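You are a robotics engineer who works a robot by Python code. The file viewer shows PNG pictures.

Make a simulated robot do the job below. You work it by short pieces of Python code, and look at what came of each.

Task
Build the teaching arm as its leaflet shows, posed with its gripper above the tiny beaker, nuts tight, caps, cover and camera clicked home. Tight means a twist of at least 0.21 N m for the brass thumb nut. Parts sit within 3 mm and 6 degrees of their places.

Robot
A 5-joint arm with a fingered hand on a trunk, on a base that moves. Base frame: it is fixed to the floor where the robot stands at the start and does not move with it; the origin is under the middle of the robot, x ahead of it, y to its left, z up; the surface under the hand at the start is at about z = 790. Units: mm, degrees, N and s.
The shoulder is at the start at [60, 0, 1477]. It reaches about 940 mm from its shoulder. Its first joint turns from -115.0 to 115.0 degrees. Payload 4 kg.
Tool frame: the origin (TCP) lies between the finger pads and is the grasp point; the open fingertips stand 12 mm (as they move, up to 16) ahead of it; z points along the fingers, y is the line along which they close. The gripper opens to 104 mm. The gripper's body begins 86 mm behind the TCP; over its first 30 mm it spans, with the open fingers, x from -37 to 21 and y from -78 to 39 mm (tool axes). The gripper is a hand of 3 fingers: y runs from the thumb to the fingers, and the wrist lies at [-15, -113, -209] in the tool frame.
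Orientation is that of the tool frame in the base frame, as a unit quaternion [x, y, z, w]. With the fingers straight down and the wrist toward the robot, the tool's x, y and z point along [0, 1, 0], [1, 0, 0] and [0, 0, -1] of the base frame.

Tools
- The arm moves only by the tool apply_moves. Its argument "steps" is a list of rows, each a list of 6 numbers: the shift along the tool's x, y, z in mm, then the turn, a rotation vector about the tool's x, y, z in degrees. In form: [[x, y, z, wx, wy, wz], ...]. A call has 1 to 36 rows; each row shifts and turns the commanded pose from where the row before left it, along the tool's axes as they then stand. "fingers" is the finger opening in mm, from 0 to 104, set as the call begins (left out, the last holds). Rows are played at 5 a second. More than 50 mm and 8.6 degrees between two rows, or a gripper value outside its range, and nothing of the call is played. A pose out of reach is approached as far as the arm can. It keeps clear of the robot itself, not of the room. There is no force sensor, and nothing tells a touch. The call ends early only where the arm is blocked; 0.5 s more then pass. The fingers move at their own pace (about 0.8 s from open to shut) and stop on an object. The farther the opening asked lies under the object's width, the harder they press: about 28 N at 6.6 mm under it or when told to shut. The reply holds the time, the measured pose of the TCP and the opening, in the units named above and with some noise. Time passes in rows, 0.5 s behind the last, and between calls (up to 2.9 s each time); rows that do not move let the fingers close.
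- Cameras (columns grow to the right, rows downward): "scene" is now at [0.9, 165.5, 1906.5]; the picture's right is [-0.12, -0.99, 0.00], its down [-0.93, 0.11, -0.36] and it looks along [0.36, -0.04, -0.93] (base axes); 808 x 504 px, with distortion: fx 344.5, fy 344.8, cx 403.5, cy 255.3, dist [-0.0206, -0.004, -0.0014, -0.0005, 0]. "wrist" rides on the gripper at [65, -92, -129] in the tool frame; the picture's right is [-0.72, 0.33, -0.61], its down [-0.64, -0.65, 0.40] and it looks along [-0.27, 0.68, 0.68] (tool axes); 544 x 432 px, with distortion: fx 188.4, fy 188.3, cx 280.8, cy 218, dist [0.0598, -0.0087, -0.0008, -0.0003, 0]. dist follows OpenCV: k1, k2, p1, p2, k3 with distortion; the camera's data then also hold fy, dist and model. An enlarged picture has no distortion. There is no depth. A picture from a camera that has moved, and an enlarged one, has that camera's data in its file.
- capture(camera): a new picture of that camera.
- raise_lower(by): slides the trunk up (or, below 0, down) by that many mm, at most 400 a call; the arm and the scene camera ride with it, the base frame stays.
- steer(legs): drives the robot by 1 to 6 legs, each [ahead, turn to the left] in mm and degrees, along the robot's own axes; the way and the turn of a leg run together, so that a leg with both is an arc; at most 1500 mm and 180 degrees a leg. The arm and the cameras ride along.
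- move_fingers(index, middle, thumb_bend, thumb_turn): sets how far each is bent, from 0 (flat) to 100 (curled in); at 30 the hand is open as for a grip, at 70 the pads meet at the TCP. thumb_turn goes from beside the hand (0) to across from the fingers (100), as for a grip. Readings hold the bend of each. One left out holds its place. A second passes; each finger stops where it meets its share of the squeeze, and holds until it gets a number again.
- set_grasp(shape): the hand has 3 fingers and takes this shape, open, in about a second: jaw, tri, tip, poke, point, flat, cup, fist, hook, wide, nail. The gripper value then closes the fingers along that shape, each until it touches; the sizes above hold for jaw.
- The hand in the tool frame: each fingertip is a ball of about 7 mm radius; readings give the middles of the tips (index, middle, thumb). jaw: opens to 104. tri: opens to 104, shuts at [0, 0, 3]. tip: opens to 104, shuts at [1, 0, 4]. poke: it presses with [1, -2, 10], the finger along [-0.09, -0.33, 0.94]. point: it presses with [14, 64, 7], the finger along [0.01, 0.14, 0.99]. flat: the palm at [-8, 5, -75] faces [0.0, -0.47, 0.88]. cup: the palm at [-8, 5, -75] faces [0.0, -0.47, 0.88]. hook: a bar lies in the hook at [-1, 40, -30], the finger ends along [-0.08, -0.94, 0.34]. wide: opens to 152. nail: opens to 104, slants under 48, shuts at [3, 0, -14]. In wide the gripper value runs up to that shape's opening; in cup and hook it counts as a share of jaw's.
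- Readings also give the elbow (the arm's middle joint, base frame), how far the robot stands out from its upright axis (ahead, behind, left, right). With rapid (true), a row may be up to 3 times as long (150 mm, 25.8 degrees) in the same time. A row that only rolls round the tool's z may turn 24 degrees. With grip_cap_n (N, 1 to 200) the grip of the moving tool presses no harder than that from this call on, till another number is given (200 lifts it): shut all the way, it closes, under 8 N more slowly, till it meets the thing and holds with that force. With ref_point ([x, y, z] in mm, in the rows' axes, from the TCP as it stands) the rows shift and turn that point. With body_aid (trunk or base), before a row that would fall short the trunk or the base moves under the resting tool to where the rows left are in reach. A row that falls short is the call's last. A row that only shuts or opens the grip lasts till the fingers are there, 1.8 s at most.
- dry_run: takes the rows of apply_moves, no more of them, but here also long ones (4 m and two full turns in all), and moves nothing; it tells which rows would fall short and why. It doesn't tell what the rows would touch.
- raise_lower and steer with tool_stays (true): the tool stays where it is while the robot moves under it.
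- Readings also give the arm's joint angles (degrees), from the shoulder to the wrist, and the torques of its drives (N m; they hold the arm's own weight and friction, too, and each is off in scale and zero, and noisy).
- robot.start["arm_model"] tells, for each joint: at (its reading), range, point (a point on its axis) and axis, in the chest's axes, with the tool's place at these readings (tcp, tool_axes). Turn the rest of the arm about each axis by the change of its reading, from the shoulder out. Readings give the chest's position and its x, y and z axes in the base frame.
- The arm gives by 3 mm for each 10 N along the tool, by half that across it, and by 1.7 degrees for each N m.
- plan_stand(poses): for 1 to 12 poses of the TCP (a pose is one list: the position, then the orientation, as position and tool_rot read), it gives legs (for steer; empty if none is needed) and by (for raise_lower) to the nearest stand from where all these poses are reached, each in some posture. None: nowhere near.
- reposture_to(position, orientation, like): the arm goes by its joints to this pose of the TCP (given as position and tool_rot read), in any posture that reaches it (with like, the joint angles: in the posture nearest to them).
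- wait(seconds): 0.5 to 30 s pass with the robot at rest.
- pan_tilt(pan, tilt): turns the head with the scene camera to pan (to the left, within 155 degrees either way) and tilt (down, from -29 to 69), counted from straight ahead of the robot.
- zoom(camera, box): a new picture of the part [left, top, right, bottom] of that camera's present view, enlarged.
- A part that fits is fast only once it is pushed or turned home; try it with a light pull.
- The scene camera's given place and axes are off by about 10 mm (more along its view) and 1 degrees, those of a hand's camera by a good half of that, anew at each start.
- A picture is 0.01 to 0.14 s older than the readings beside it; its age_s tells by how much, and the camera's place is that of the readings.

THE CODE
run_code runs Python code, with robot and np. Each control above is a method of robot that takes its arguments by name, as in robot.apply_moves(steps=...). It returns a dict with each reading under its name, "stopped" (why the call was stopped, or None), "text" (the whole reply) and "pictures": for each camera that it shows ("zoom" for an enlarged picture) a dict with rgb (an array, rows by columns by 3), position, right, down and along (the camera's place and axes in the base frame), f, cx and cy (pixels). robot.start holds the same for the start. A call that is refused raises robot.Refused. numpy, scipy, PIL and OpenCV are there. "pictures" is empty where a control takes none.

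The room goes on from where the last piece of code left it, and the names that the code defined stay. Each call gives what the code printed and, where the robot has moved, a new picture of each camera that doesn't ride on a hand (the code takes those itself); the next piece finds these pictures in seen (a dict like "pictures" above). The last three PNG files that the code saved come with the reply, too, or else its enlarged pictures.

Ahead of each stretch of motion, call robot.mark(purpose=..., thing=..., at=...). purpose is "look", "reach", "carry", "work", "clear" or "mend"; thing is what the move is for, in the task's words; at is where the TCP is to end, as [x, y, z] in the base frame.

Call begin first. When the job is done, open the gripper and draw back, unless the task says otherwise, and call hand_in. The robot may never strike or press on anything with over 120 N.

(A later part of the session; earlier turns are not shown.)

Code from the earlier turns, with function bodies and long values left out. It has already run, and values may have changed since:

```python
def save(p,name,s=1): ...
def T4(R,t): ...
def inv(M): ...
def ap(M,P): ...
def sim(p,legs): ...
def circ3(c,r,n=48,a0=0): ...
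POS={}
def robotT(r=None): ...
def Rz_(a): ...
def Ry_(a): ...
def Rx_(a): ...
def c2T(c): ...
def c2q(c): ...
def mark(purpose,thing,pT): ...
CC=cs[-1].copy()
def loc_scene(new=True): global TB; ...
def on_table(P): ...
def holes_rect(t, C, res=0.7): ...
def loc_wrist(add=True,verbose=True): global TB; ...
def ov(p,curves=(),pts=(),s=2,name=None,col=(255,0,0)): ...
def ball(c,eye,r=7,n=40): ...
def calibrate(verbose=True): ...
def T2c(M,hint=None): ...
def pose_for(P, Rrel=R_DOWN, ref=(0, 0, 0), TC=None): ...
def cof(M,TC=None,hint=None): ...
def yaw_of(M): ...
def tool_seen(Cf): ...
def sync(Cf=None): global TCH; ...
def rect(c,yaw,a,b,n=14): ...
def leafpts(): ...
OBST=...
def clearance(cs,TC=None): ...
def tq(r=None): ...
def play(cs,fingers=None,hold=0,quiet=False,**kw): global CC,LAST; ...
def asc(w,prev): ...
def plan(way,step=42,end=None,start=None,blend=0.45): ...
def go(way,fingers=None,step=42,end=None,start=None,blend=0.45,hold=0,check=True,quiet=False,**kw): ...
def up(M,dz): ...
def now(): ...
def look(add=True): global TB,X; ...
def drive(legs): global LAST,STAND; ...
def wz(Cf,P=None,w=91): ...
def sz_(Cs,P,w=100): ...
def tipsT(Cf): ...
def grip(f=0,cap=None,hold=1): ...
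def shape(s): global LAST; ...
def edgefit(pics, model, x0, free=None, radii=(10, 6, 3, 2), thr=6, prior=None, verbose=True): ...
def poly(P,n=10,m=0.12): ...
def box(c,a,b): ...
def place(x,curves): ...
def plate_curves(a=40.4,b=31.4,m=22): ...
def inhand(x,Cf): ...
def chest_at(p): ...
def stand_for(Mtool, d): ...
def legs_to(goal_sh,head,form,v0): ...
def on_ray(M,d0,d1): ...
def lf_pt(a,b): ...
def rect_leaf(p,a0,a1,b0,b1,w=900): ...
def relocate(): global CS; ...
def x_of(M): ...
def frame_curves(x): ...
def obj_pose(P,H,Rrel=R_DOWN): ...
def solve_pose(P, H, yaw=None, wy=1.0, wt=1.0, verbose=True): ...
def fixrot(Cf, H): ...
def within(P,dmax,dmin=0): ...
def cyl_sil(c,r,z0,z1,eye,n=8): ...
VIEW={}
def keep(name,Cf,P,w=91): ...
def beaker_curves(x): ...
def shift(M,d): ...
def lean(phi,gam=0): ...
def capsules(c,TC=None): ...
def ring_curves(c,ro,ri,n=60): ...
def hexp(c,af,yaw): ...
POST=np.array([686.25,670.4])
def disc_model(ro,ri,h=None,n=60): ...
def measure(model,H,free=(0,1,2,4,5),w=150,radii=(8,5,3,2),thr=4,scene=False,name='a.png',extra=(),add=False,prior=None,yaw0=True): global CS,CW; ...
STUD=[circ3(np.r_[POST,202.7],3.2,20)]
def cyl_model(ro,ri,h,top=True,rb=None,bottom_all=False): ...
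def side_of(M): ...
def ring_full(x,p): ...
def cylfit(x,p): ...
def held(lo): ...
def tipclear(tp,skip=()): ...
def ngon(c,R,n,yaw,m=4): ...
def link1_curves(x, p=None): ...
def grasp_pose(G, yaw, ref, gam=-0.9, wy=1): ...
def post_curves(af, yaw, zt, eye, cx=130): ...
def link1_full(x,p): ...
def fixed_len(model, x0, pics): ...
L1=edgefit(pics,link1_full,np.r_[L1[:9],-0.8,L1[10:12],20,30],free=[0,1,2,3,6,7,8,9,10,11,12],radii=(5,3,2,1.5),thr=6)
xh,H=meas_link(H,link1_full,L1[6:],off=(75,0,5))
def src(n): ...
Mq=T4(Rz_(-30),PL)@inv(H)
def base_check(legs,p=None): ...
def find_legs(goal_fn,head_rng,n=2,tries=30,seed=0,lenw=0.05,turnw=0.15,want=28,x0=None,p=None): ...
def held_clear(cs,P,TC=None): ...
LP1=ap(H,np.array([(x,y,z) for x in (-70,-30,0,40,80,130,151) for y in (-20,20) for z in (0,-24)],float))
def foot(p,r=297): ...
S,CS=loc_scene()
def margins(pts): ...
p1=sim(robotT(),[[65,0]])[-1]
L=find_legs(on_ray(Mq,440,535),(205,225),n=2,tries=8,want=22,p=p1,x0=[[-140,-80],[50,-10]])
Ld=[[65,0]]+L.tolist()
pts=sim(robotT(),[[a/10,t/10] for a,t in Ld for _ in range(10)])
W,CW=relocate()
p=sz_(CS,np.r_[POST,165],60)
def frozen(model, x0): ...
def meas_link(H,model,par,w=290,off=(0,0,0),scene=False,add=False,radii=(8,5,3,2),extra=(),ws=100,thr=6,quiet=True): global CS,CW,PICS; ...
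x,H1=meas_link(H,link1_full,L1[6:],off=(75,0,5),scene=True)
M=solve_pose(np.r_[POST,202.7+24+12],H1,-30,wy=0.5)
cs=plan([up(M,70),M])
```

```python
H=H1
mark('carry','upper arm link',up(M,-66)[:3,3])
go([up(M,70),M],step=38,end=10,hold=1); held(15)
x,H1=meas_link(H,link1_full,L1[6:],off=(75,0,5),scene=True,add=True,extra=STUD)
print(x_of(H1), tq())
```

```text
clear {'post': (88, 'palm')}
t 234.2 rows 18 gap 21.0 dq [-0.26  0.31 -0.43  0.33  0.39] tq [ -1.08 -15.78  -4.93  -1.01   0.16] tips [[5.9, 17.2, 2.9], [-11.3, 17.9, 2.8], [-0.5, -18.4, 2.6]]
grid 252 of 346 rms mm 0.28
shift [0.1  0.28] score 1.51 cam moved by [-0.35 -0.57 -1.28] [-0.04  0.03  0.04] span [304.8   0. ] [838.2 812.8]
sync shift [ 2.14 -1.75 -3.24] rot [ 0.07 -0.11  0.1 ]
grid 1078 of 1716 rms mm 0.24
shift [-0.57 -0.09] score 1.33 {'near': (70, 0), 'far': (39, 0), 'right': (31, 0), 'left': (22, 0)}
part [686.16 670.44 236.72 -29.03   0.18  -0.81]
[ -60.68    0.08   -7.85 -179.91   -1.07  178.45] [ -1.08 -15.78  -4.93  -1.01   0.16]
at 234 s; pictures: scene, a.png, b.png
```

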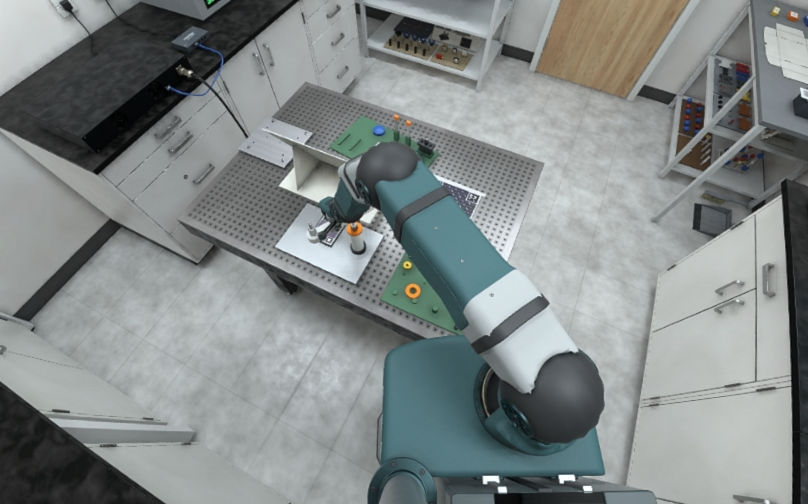

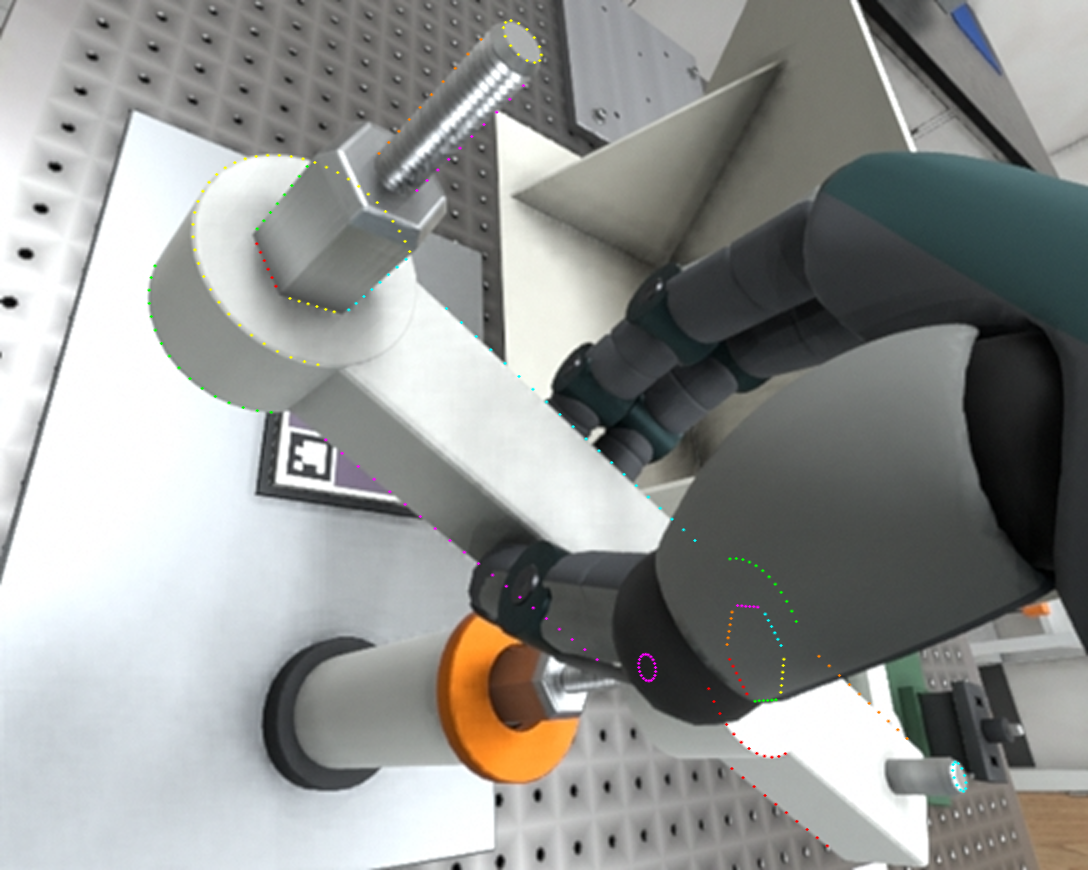

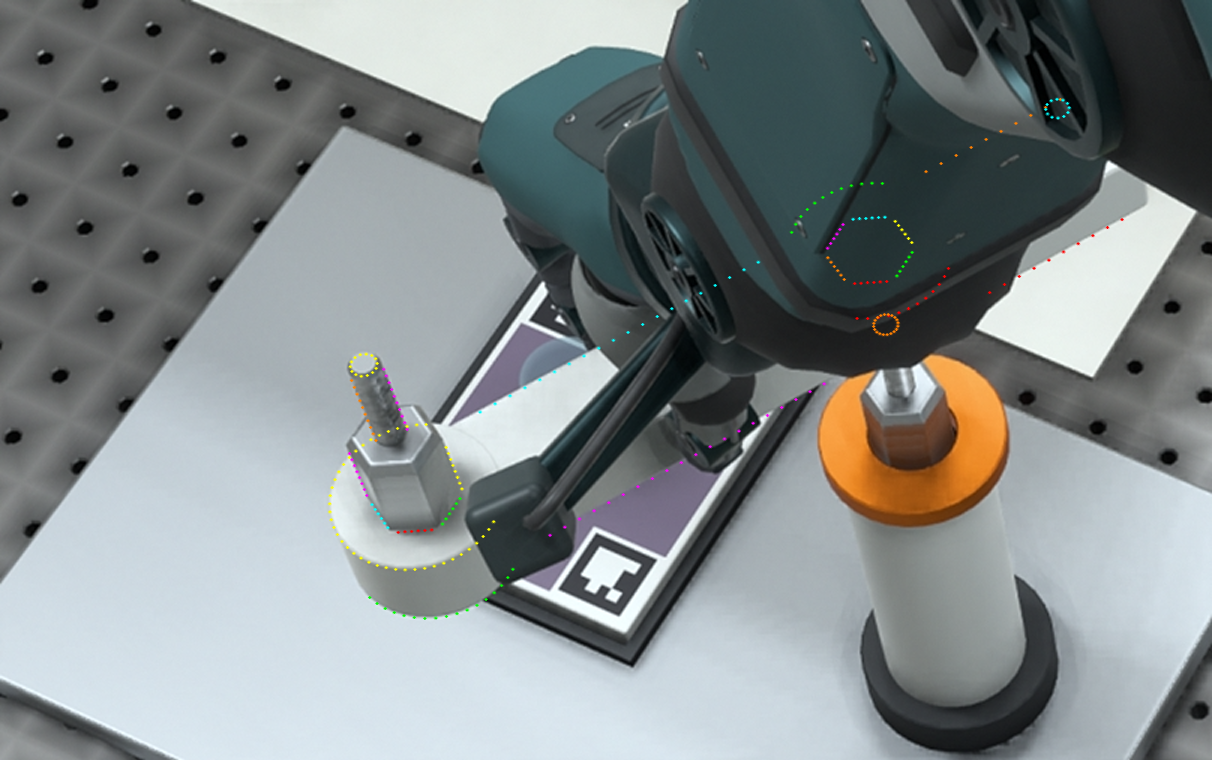

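```python
H=fixrot(CW,H1)
M=solve_pose(np.r_[POST,198],H,-30,wy=0.6)
go([M],step=16,end=6,hold=1,check=False); held(15)
x,H1=meas_link(H1,link1_full,L1[6:],off=(75,0,5),scene=True,extra=STUD)
print(x_of(H1), tq())
```

```text
part [686.25 670.4  198.   -28.75  -0.01  -0.6 ] hand tilt [-1.01 -1.2 ]
t 235.5 rows 5 gap 21.0 dq [-0.34  0.35 -0.48  0.04  0.63] tq [ -0.34 -16.3   -4.66  -0.91   0.07] tips [[5.9, 17.2, 2.9], [-11.3, 17.9, 2.8], [-0.5, -18.4, 2.6]]
grid 219 of 341 rms mm 0.29
shift [-1.3   1.11] score 1.38 cam moved by [-1.02  0.87  0.17] [0.04 0.12 0.07] span [355.6   0. ] [838.2 812.8]
sync shift [ 2.17 -2.73 -2.68] rot [-0.22 -0.12 -0.04]
grid 1090 of 1857 rms mm 0.23
shift [-0.45 -0.01] score 1.25 {'near': (70, 0), 'far': (39, 0), 'right': (32, 0), 'left': (23, 0)}
part [686.26 669.76 197.97 -28.93   0.03  -0.83]
[ -60.72    0.13   -7.52 -179.87   -1.37  178.38] [ -0.34 -16.3   -4.66  -0.91   0.07]
at 236 s; pictures: scene, a.png, b.png
```

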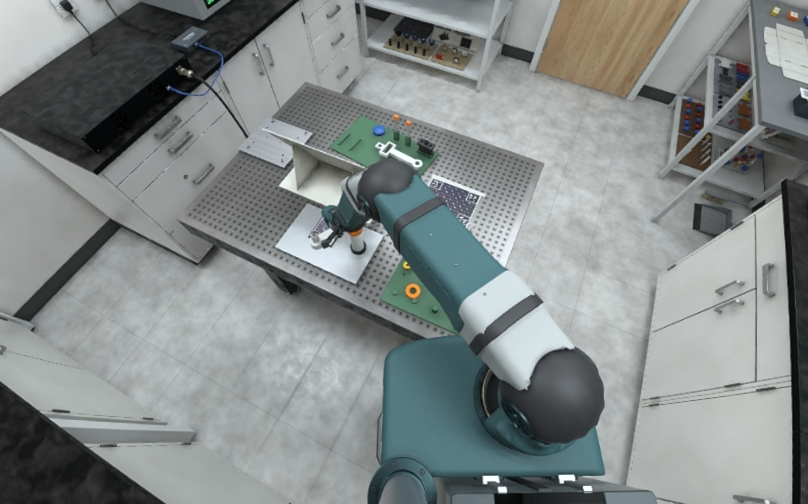

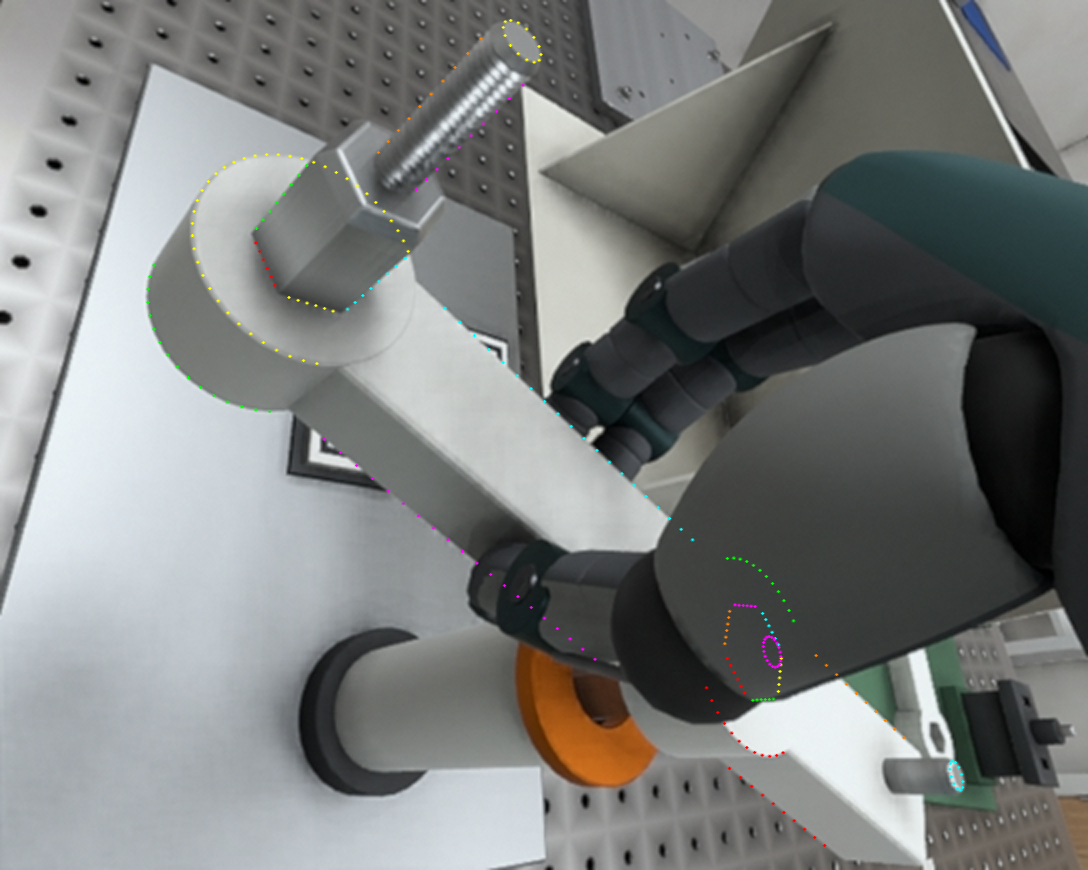

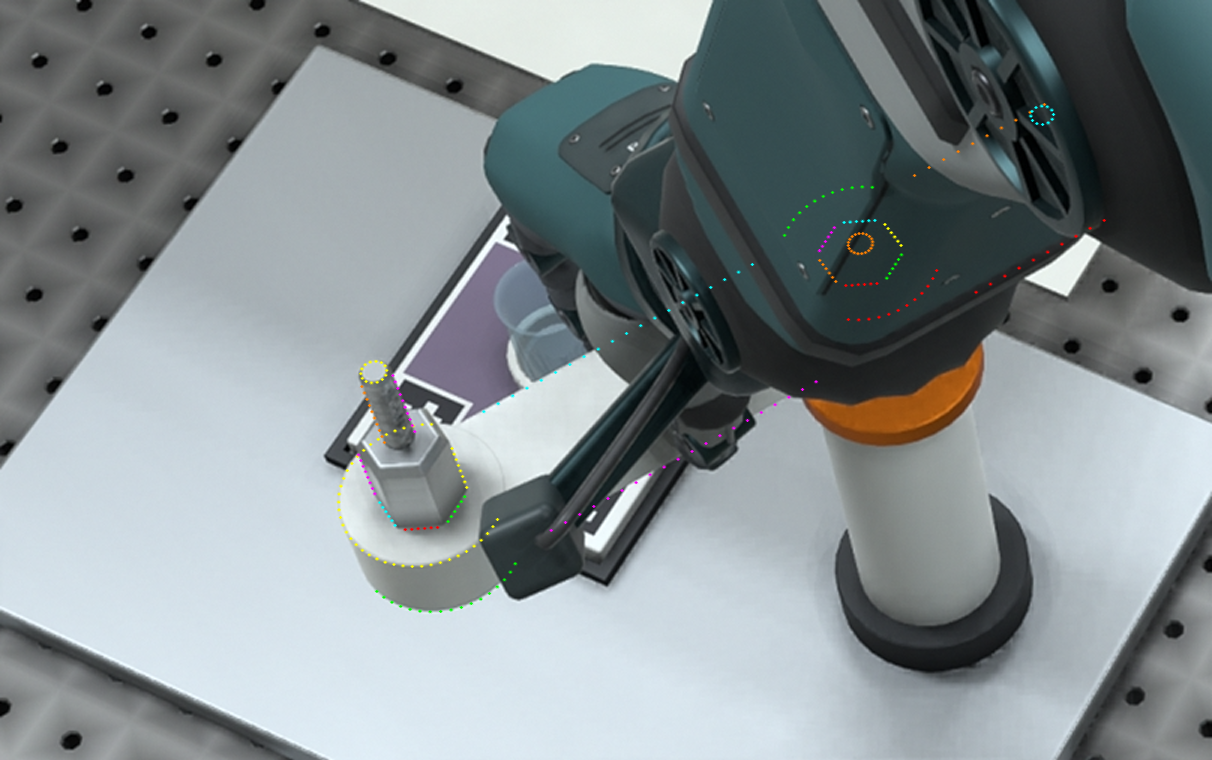

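```python
H=fixrot(CW,H1)
M=solve_pose(np.r_[POST,185],H,-30,wy=0.3)
go([M],step=6,end=4,hold=1,check=False); held(15)
x,H1=meas_link(H1,link1_full,L1[6:],off=(75,0,5),scene=True,extra=STUD)
print(x_of(H1), tq())
```

```text
part [686.25 670.4  185.   -28.14  -0.01  -0.22] hand tilt [-1.61 -1.23]
t 236.5 rows 4 gap 21.1 dq [-0.32  0.04 -0.37  0.29  0.31] tq [  0.97 -15.54  -4.59  -0.99   0.03] tips [[5.9, 17.2, 2.9], [-10.9, 17.5, 2.4], [-0.5, -18.4, 2.6]]
grid 204 of 314 rms mm 0.27
shift [0.57 0.36] score 1.39 cam moved by [0.68 1.71 0.01] [-0.1   0.09  0.1 ] span [355.6  -0. ] [838.2 812.8]
sync shift [ 2.02 -2.68 -1.29] rot [ 0.   -0.02  0.2 ]
grid 1094 of 1908 rms mm 0.22
shift [-0.53 -0.01] score 1.21 {'near': (70, 0), 'far': (39, 0), 'right': (32, 0), 'left': (24, 0)}
part [686.6  670.51 188.49 -28.38   0.16   1.73]
[ -60.39   -0.39   -9.43 -179.4    -1.4  -179.85] [  0.97 -15.54  -4.59  -0.99   0.03]
at 236 s; pictures: scene, a.png, b.png
```

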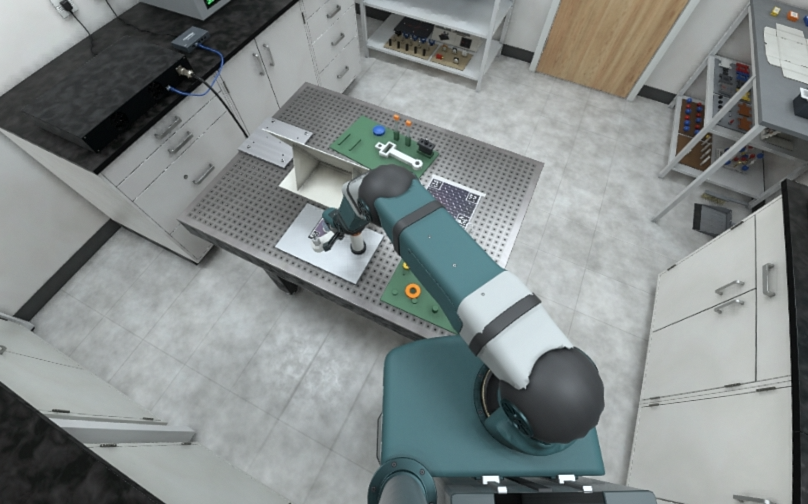

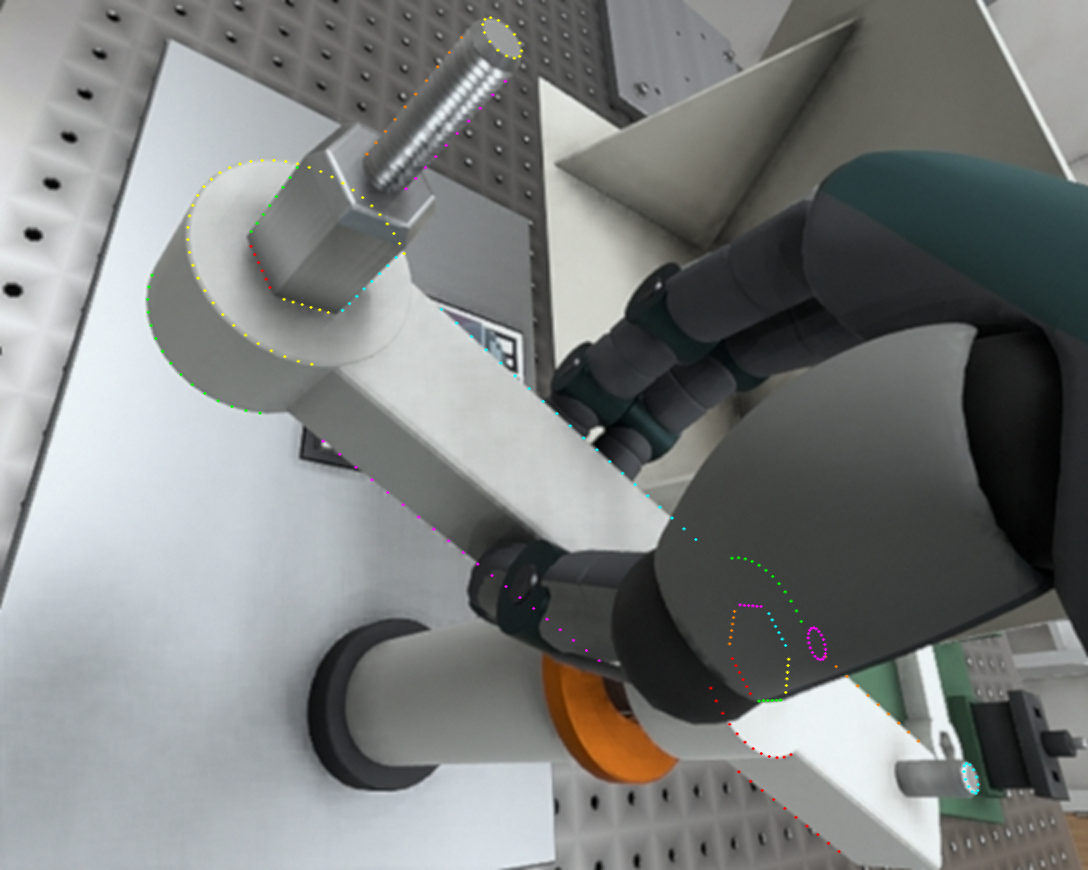

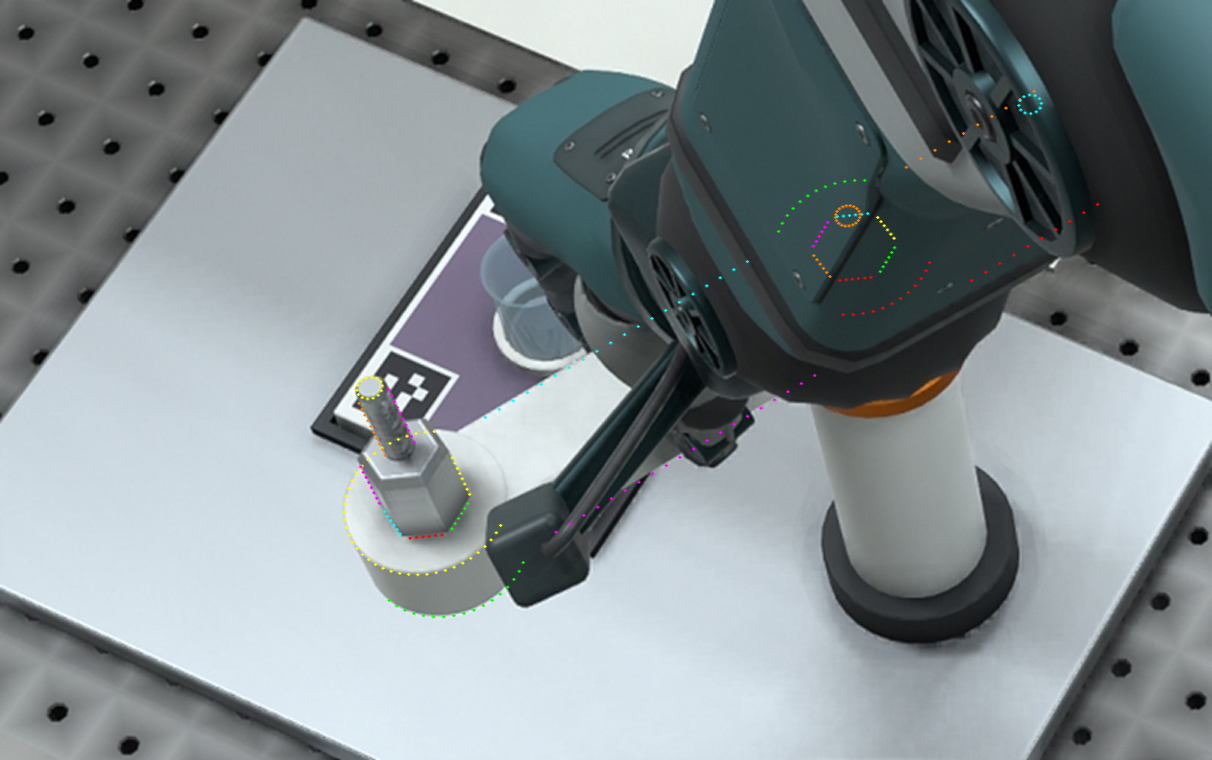

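```python
H=fixrot(CW,H1)
M0=solve_pose(np.r_[POST,188.3],H,-30,wy=0.6)
M=solve_pose(np.r_[POST,180],H,-30,wy=0.6)
go([M0,M],step=4,end=4,start=4,blend=0.2,hold=1,check=False); held(15)
x,H1=meas_link(H1,link1_full,L1[6:],off=(75,0,5),scene=True,extra=STUD)
print(x_of(H1), tq())
```

```text
part [686.25 670.4  188.3  -30.43  -0.     0.21] hand tilt [-0.1 -1.4]
part [686.25 670.4  180.   -30.43  -0.     0.21] hand tilt [-0.1 -1.4]
t 237.3 rows 4 gap 21.1 dq [-0.25  0.21 -0.35 -0.05  0.25] tq [  0.69 -16.32  -4.65  -1.2    0.03] tips [[5.9, 17.2, 2.9], [-10.9, 17.5, 2.4], [-0.5, -18.4, 2.6]]
grid 205 of 325 rms mm 0.28
shift [-0.42  1.54] score 1.36 cam moved by [-0.65  0.85 -0.35] [-0.    0.07  0.06] span [406.4   0. ] [838.2 812.8]
sync shift [ 1.23 -2.76 -1.61] rot [-0.21  0.11  0.17]
grid 1094 of 1942 rms mm 0.22
shift [-0.6   0.02] score 1.19 {'near': (70, 0), 'far': (39, 0), 'right': (32, 0), 'left': (24, 0)}
part [685.9  670.81 179.1  -30.97  -0.1   -0.25]
[ -60.33   -0.92   -8.85 -178.89   -1.54  179.69] [  0.69 -16.32  -4.65  -1.2    0.03]
at 237 s; pictures: scene, a.png, b.png
```

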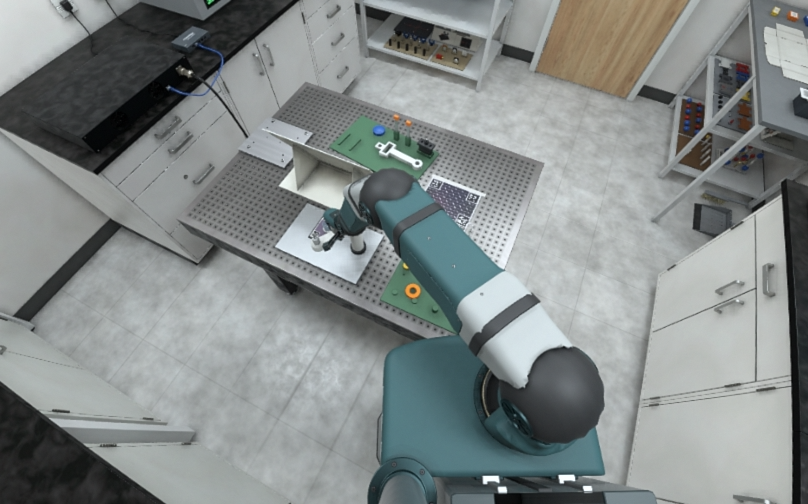

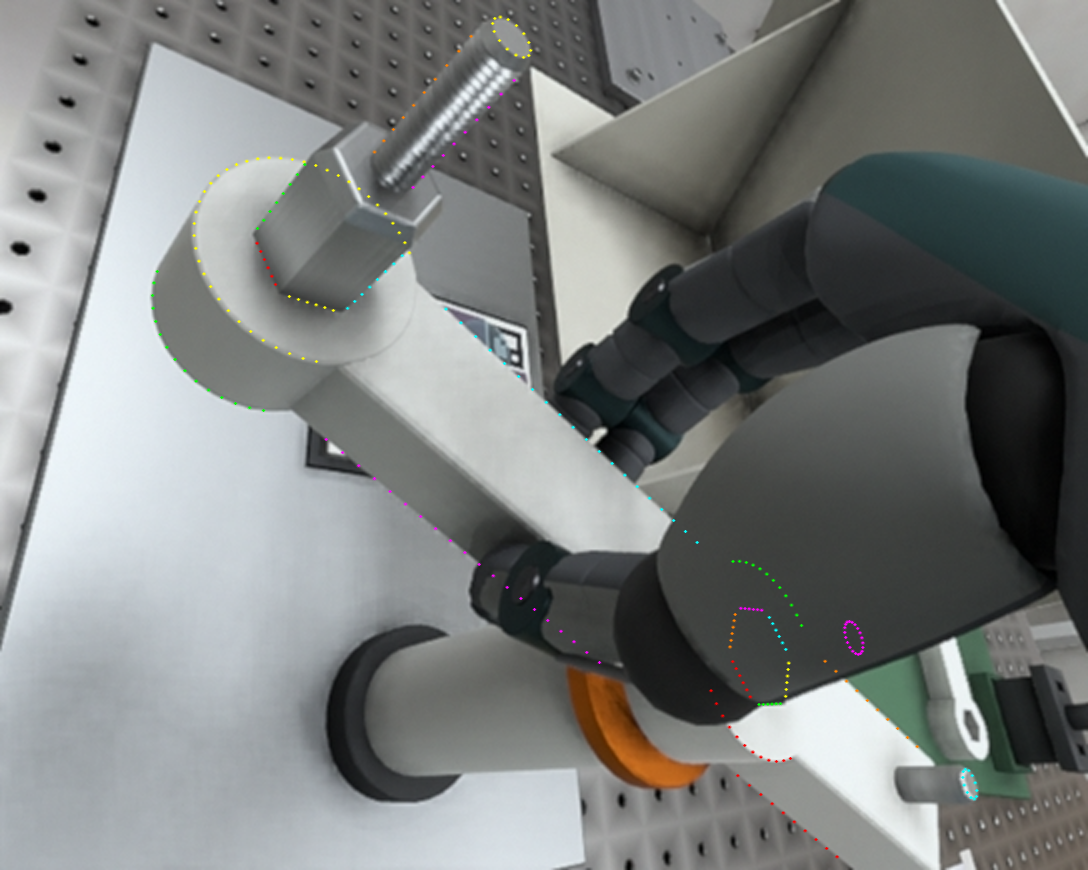

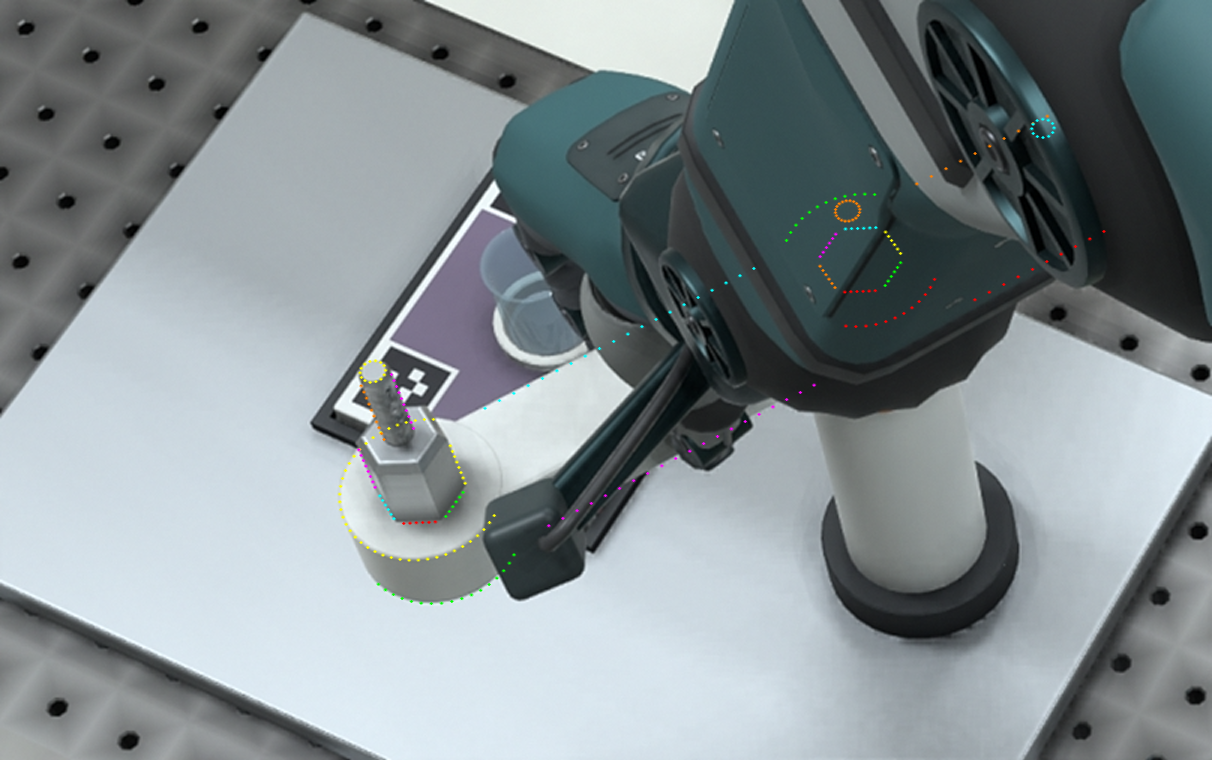

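```python
H=fixrot(CW,H1)
M=solve_pose(np.r_[POST,171.3],H,-30,wy=1.2)
go([M],step=4,end=3,start=4,hold=1,check=False); held(15)
x,H1=meas_link(H1,link1_full,L1[6:],off=(75,0,5),scene=True,extra=STUD)
print(x_of(H1), tq())
```

```text
part [686.25 670.4  171.3  -30.16  -0.     0.32] hand tilt [-0.67 -1.29]
t 238.3 rows 4 gap 21.1 dq [-0.27  0.14 -0.35  0.31  0.37] tq [ -0.55 -15.38  -4.46  -0.87   0.07] tips [[5.9, 17.2, 2.9], [-10.9, 17.5, 2.4], [-0.5, -18.4, 2.6]]
grid 217 of 336 rms mm 0.28
shift [0.2  1.31] score 1.43 cam moved by [-0.07  1.97  0.26] [-0.02  0.06  0.17] span [152.4  -0. ] [838.2 914.4]
sync shift [ 1.04 -2.08 -0.88] rot [-0.09 -0.08  0.07]
grid 1097 of 1959 rms mm 0.23
shift [-0.47  0.1 ] score 1.17 {'near': (70, 0), 'far': (39, 0), 'right': (31, 0), 'left': (24, 0)}
part [686.38 670.44 172.89 -29.88   0.     1.13]
[ -60.36   -0.6   -10.02 -179.28   -1.34 -179.4 ] [ -0.55 -15.38  -4.46  -0.87   0.07]
at 238 s; pictures: scene, a.png, b.png
```

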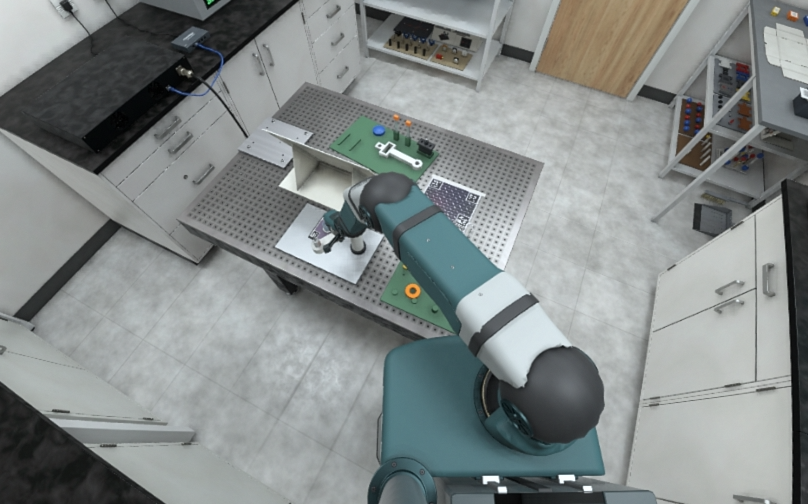

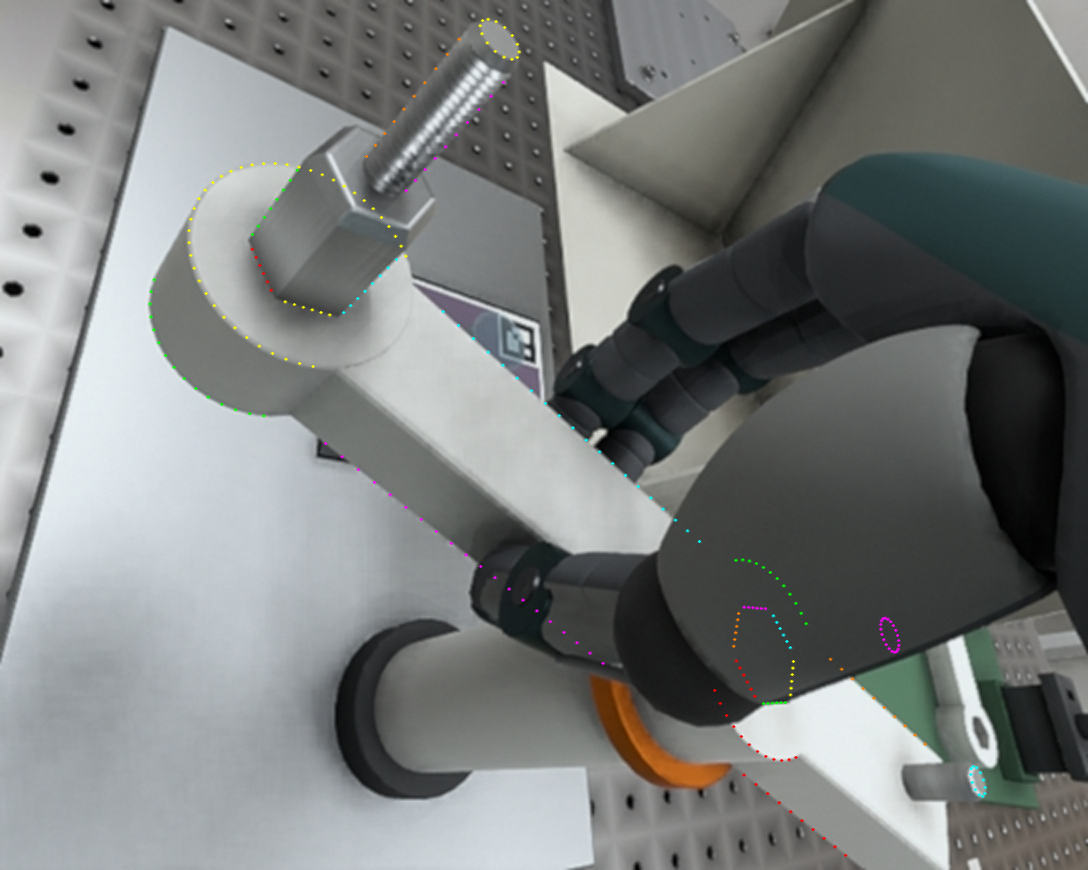

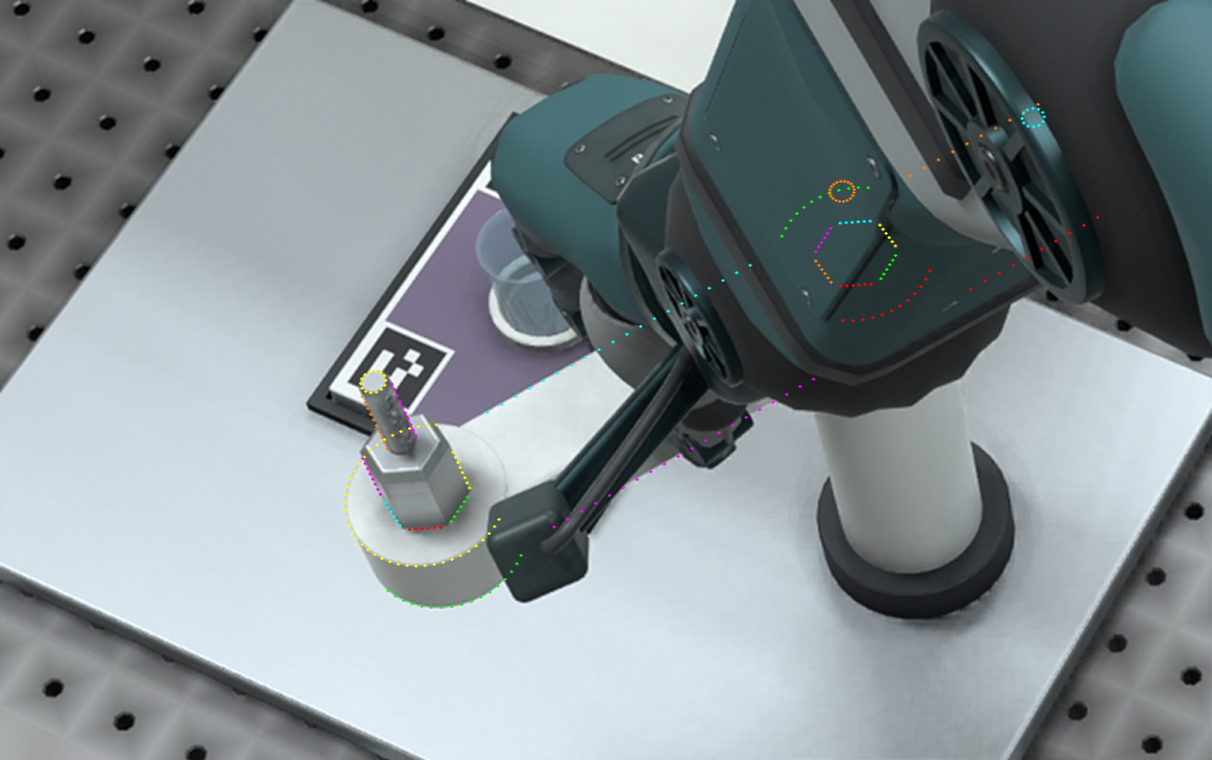

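```python
L1X=x[:6].copy()
Mn=now(); c2=np.array([-40,320,cof(up(Mn,110))[2],142,0.])
print((TCH@c2T(c2))[:3,3])
mark('clear','upper arm link',(TCH@c2T(c2))[:3,3])
play([CC],fingers=48,hold=2)
c1=cof(up(Mn,125))
go([c1,c2],step=45,start=14,blend=0.55)
CS=loc_scene()[1]; p=sz_(CS,place(L1X,[[40,0,0]])[0],110)
x0=np.r_[L1X,L1[6:]]; x=edgefit([p],frozen(link1_full,x0),x0,free=[0,1,3,5],radii=(5,3,2)); ov(p,frozen(link1_full,x)(x,p)+STUD,s=1.5,name='a.png'); VIEW['link1']=[p]
p=sz_(CS,(POS['washA']+POS['washB'])/2,80); save(p,'b.png',1.5)
```

```text
[ 624.37 1304.52  271.87]
t 239.6 rows 2 gap 48.1 dq [-0.37  0.14 -0.45  0.31  0.47] tq [ -0.39 -15.06  -3.97  -0.74   0.08] tips [[6.1, 30.7, 3.7], [-10.7, 31.2, 3.3], [-0.3, -33.1, 3.1]]
clear {'post': (36, 'palm')}
t 244.1 rows 20 gap 48.1 dq [-0.5  -0.04 -0.    0.34  0.2 ] tq [  0.39 -11.48  -0.98  -0.65   0.04] tips [[6.1, 30.7, 3.7], [-10.7, 31.2, 3.3], [-0.2, -32.6, 3.6]]
grid 1221 of 2373 rms mm 0.23
shift [-0.5  -0.02] score 1.08 {'near': (70, 0), 'far': (39, 0), 'right': (32, 0), 'left': (35, 0)}
fit [686.16 670.1  172.89 -29.98   0.     1.2   20.05  21.04  27.12  -0.94  58.06  15.8   20.01  30.  ] inl 239 / 257 sd [0.04 0.04 0.05 0.07]
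at 244 s; pictures: scene, a.png, b.png
```

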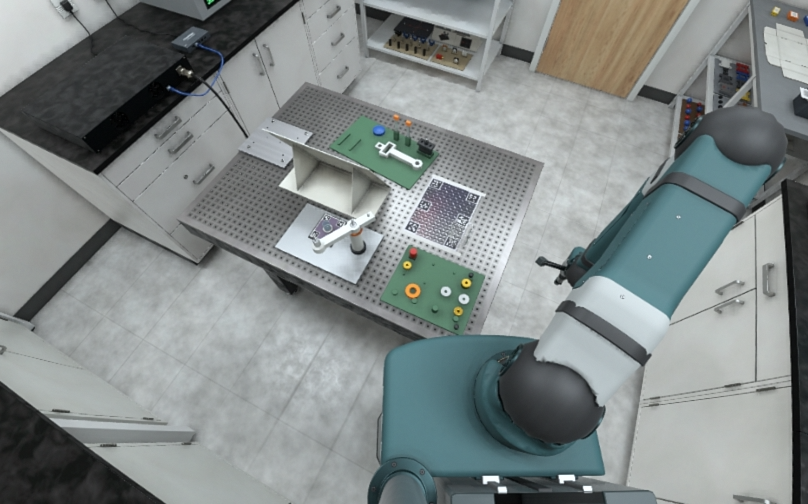

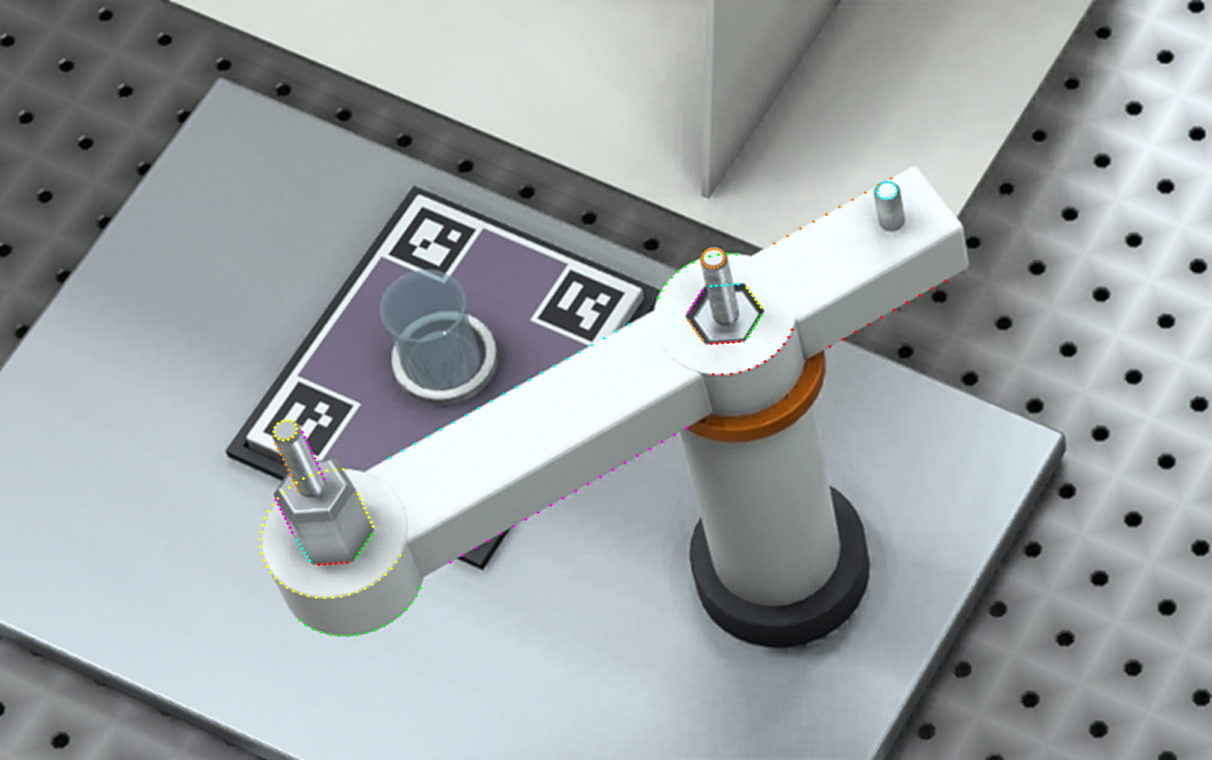

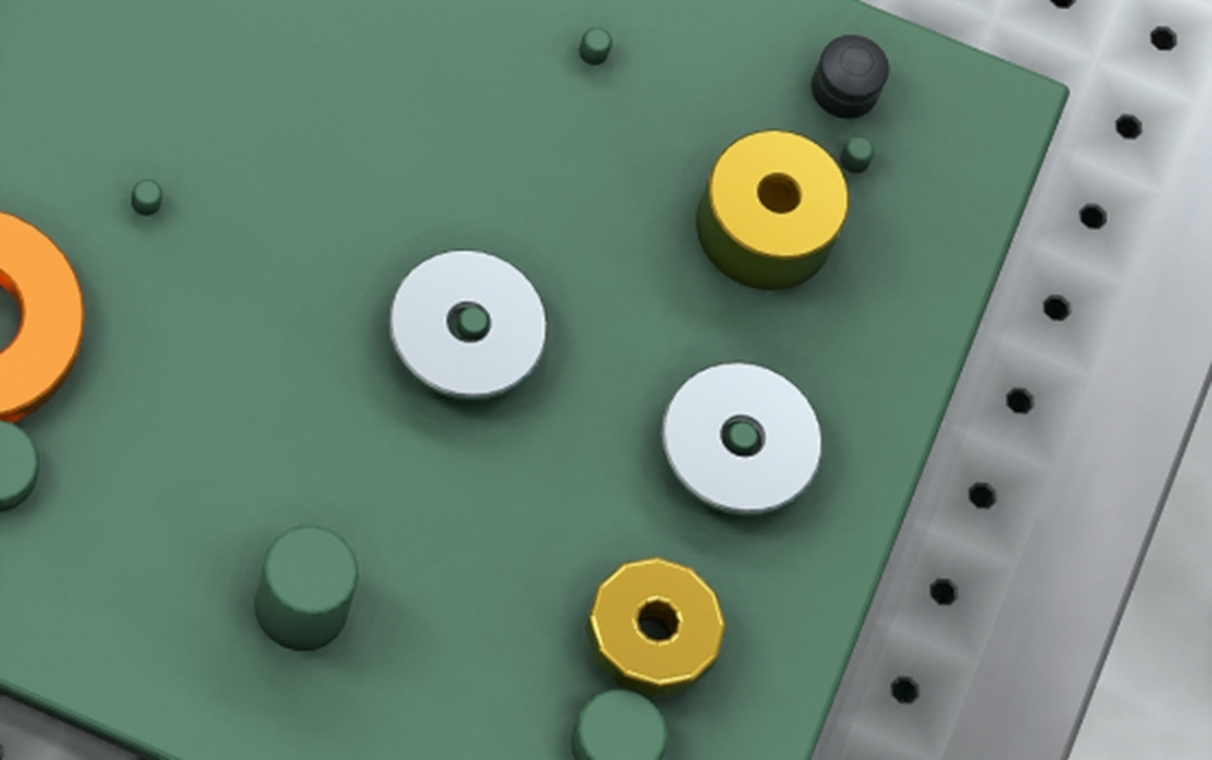

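```python
L1X=x[:6].copy()
OBST['link1']=np.vstack([place(L1X,[[(a,b,z) for a in range(-70,151,12) for b in (-13,13) for z in (0,-24)]+[(130,0,z) for z in range(0,59,8)]+[(130+11*np.cos(a),11*np.sin(a),24) for a in range(6)]+[(-58,0,16)]])[0]])
VIEW['S_washA'].append(sz_(CS,POS['washA'],40)); VIEW['S_washB']=[sz_(CS,POS['washB'],40)]
W,CW=look()
ov(W,[circ3(POS[k],18) for k in ('washA','washB')],name='a.png')
p=keep('washA',CW,POS['washA'],91); ov(p,[circ3(POS[k],18) for k in ('washA','washB')],name='b.png')
```

```text
grid 221 of 237 rms mm 0.18
shift [-1.25 -0.01] score 1.92 cam moved by [0.39 0.17 0.68] [0.1  0.08 0.05] span [  0.  838.2] [ 685.8 1143. ]
sync shift [-1.02 -3.36 -1.15] rot [-0.05 -0.16  0.33]
at 244 s; pictures: a.png, b.png
```

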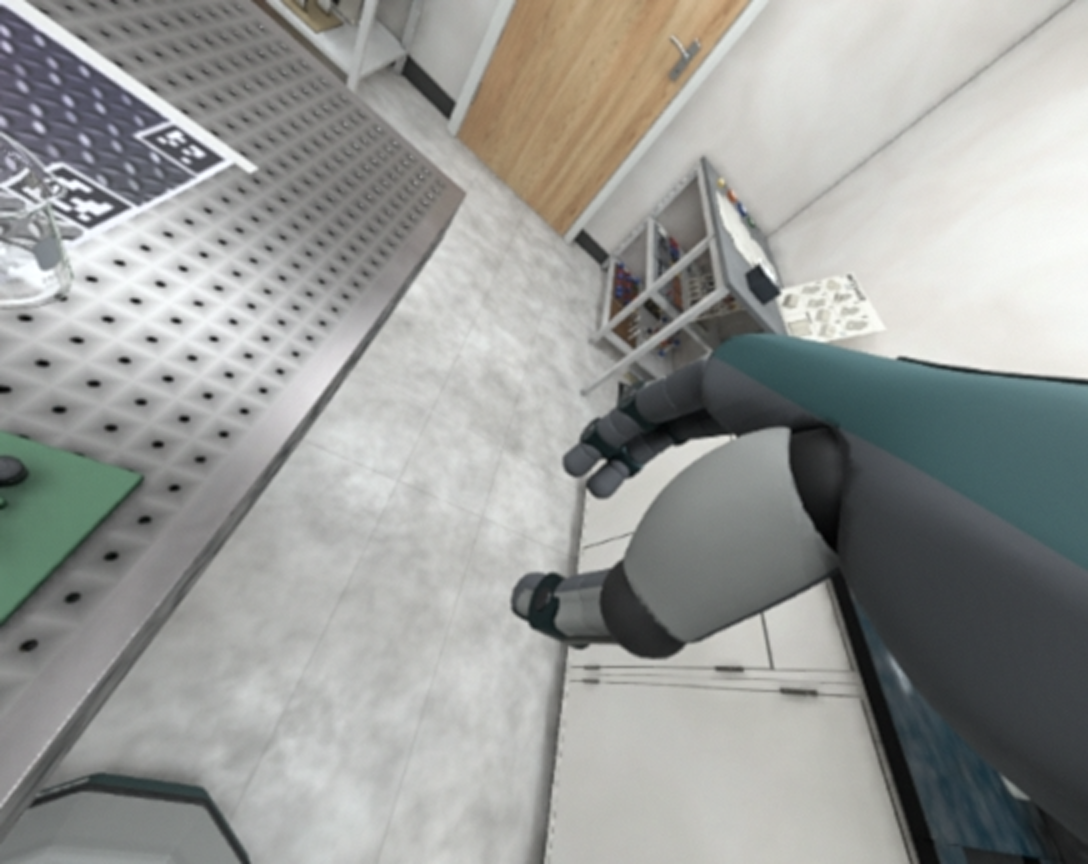

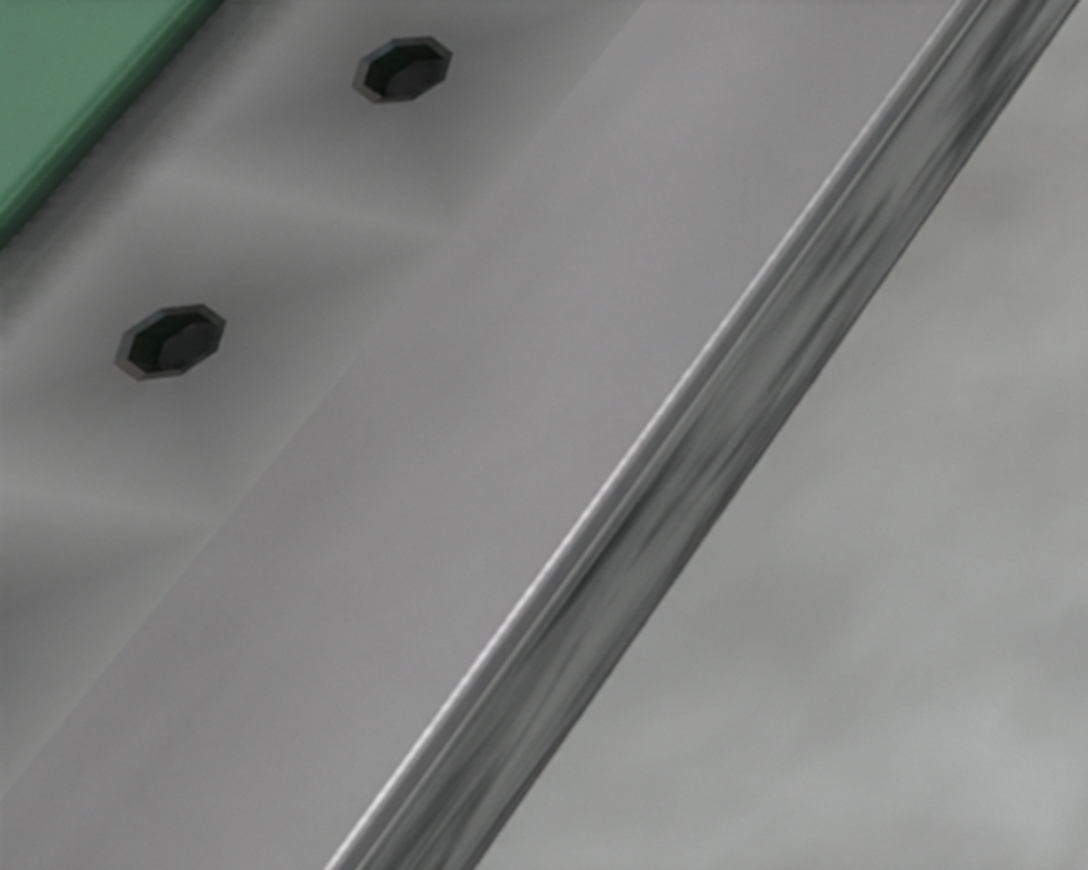

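```python
del VIEW['washA'][-1]
def at_(P,tol=0):
    def g(sh,h): d=sh-np.array(P); n=np.linalg.norm(d); return list(d*max(0,n-tol)/max(n,1e-6))
    return g
for n in (2,3):
    L=find_legs(at_((1050,760),20),(188,208),n=n,tries=14,want=22)
    pts=sim(robotT(),[[a/10,t/10] for a,t in L for _ in range(10)])
    print([clearance([CC],chest_at(p)) for p in pts[::2]], min(ap(chest_at(p)@c2T(CC),[0,0,0])[0] for p in pts))
```

```text
legs [[6.9, 127.4], [519.9, -124.1]] ({'leg': 18, 'column': 20, 'bench': 42}, array([1110.21,  807.33, -151.3 ])) miss [0.   0.01]
[{}, {}, {}, {}, {}, {}, {}, {}, {'link1': (98, 'palm')}, {}] 619.5677373117107
legs [[-5.3, 77.8], [302.8, 0.2], [166.3, -75.2]] ({'leg': 21, 'column': 108, 'bench': 97}, array([1112.78,  805.74, -151.88])) miss [0.02 0.04]
[{}, {}, {}, {}, {}, {}, {}, {}, {}, {}, {}, {'link1': (108, 'palm')}, {'link1': (99, 'palm')}, {'post': (119, 'palm')}, {}] 619.1429800875809
at 244 s; pictures: none, as the robot has not moved
```

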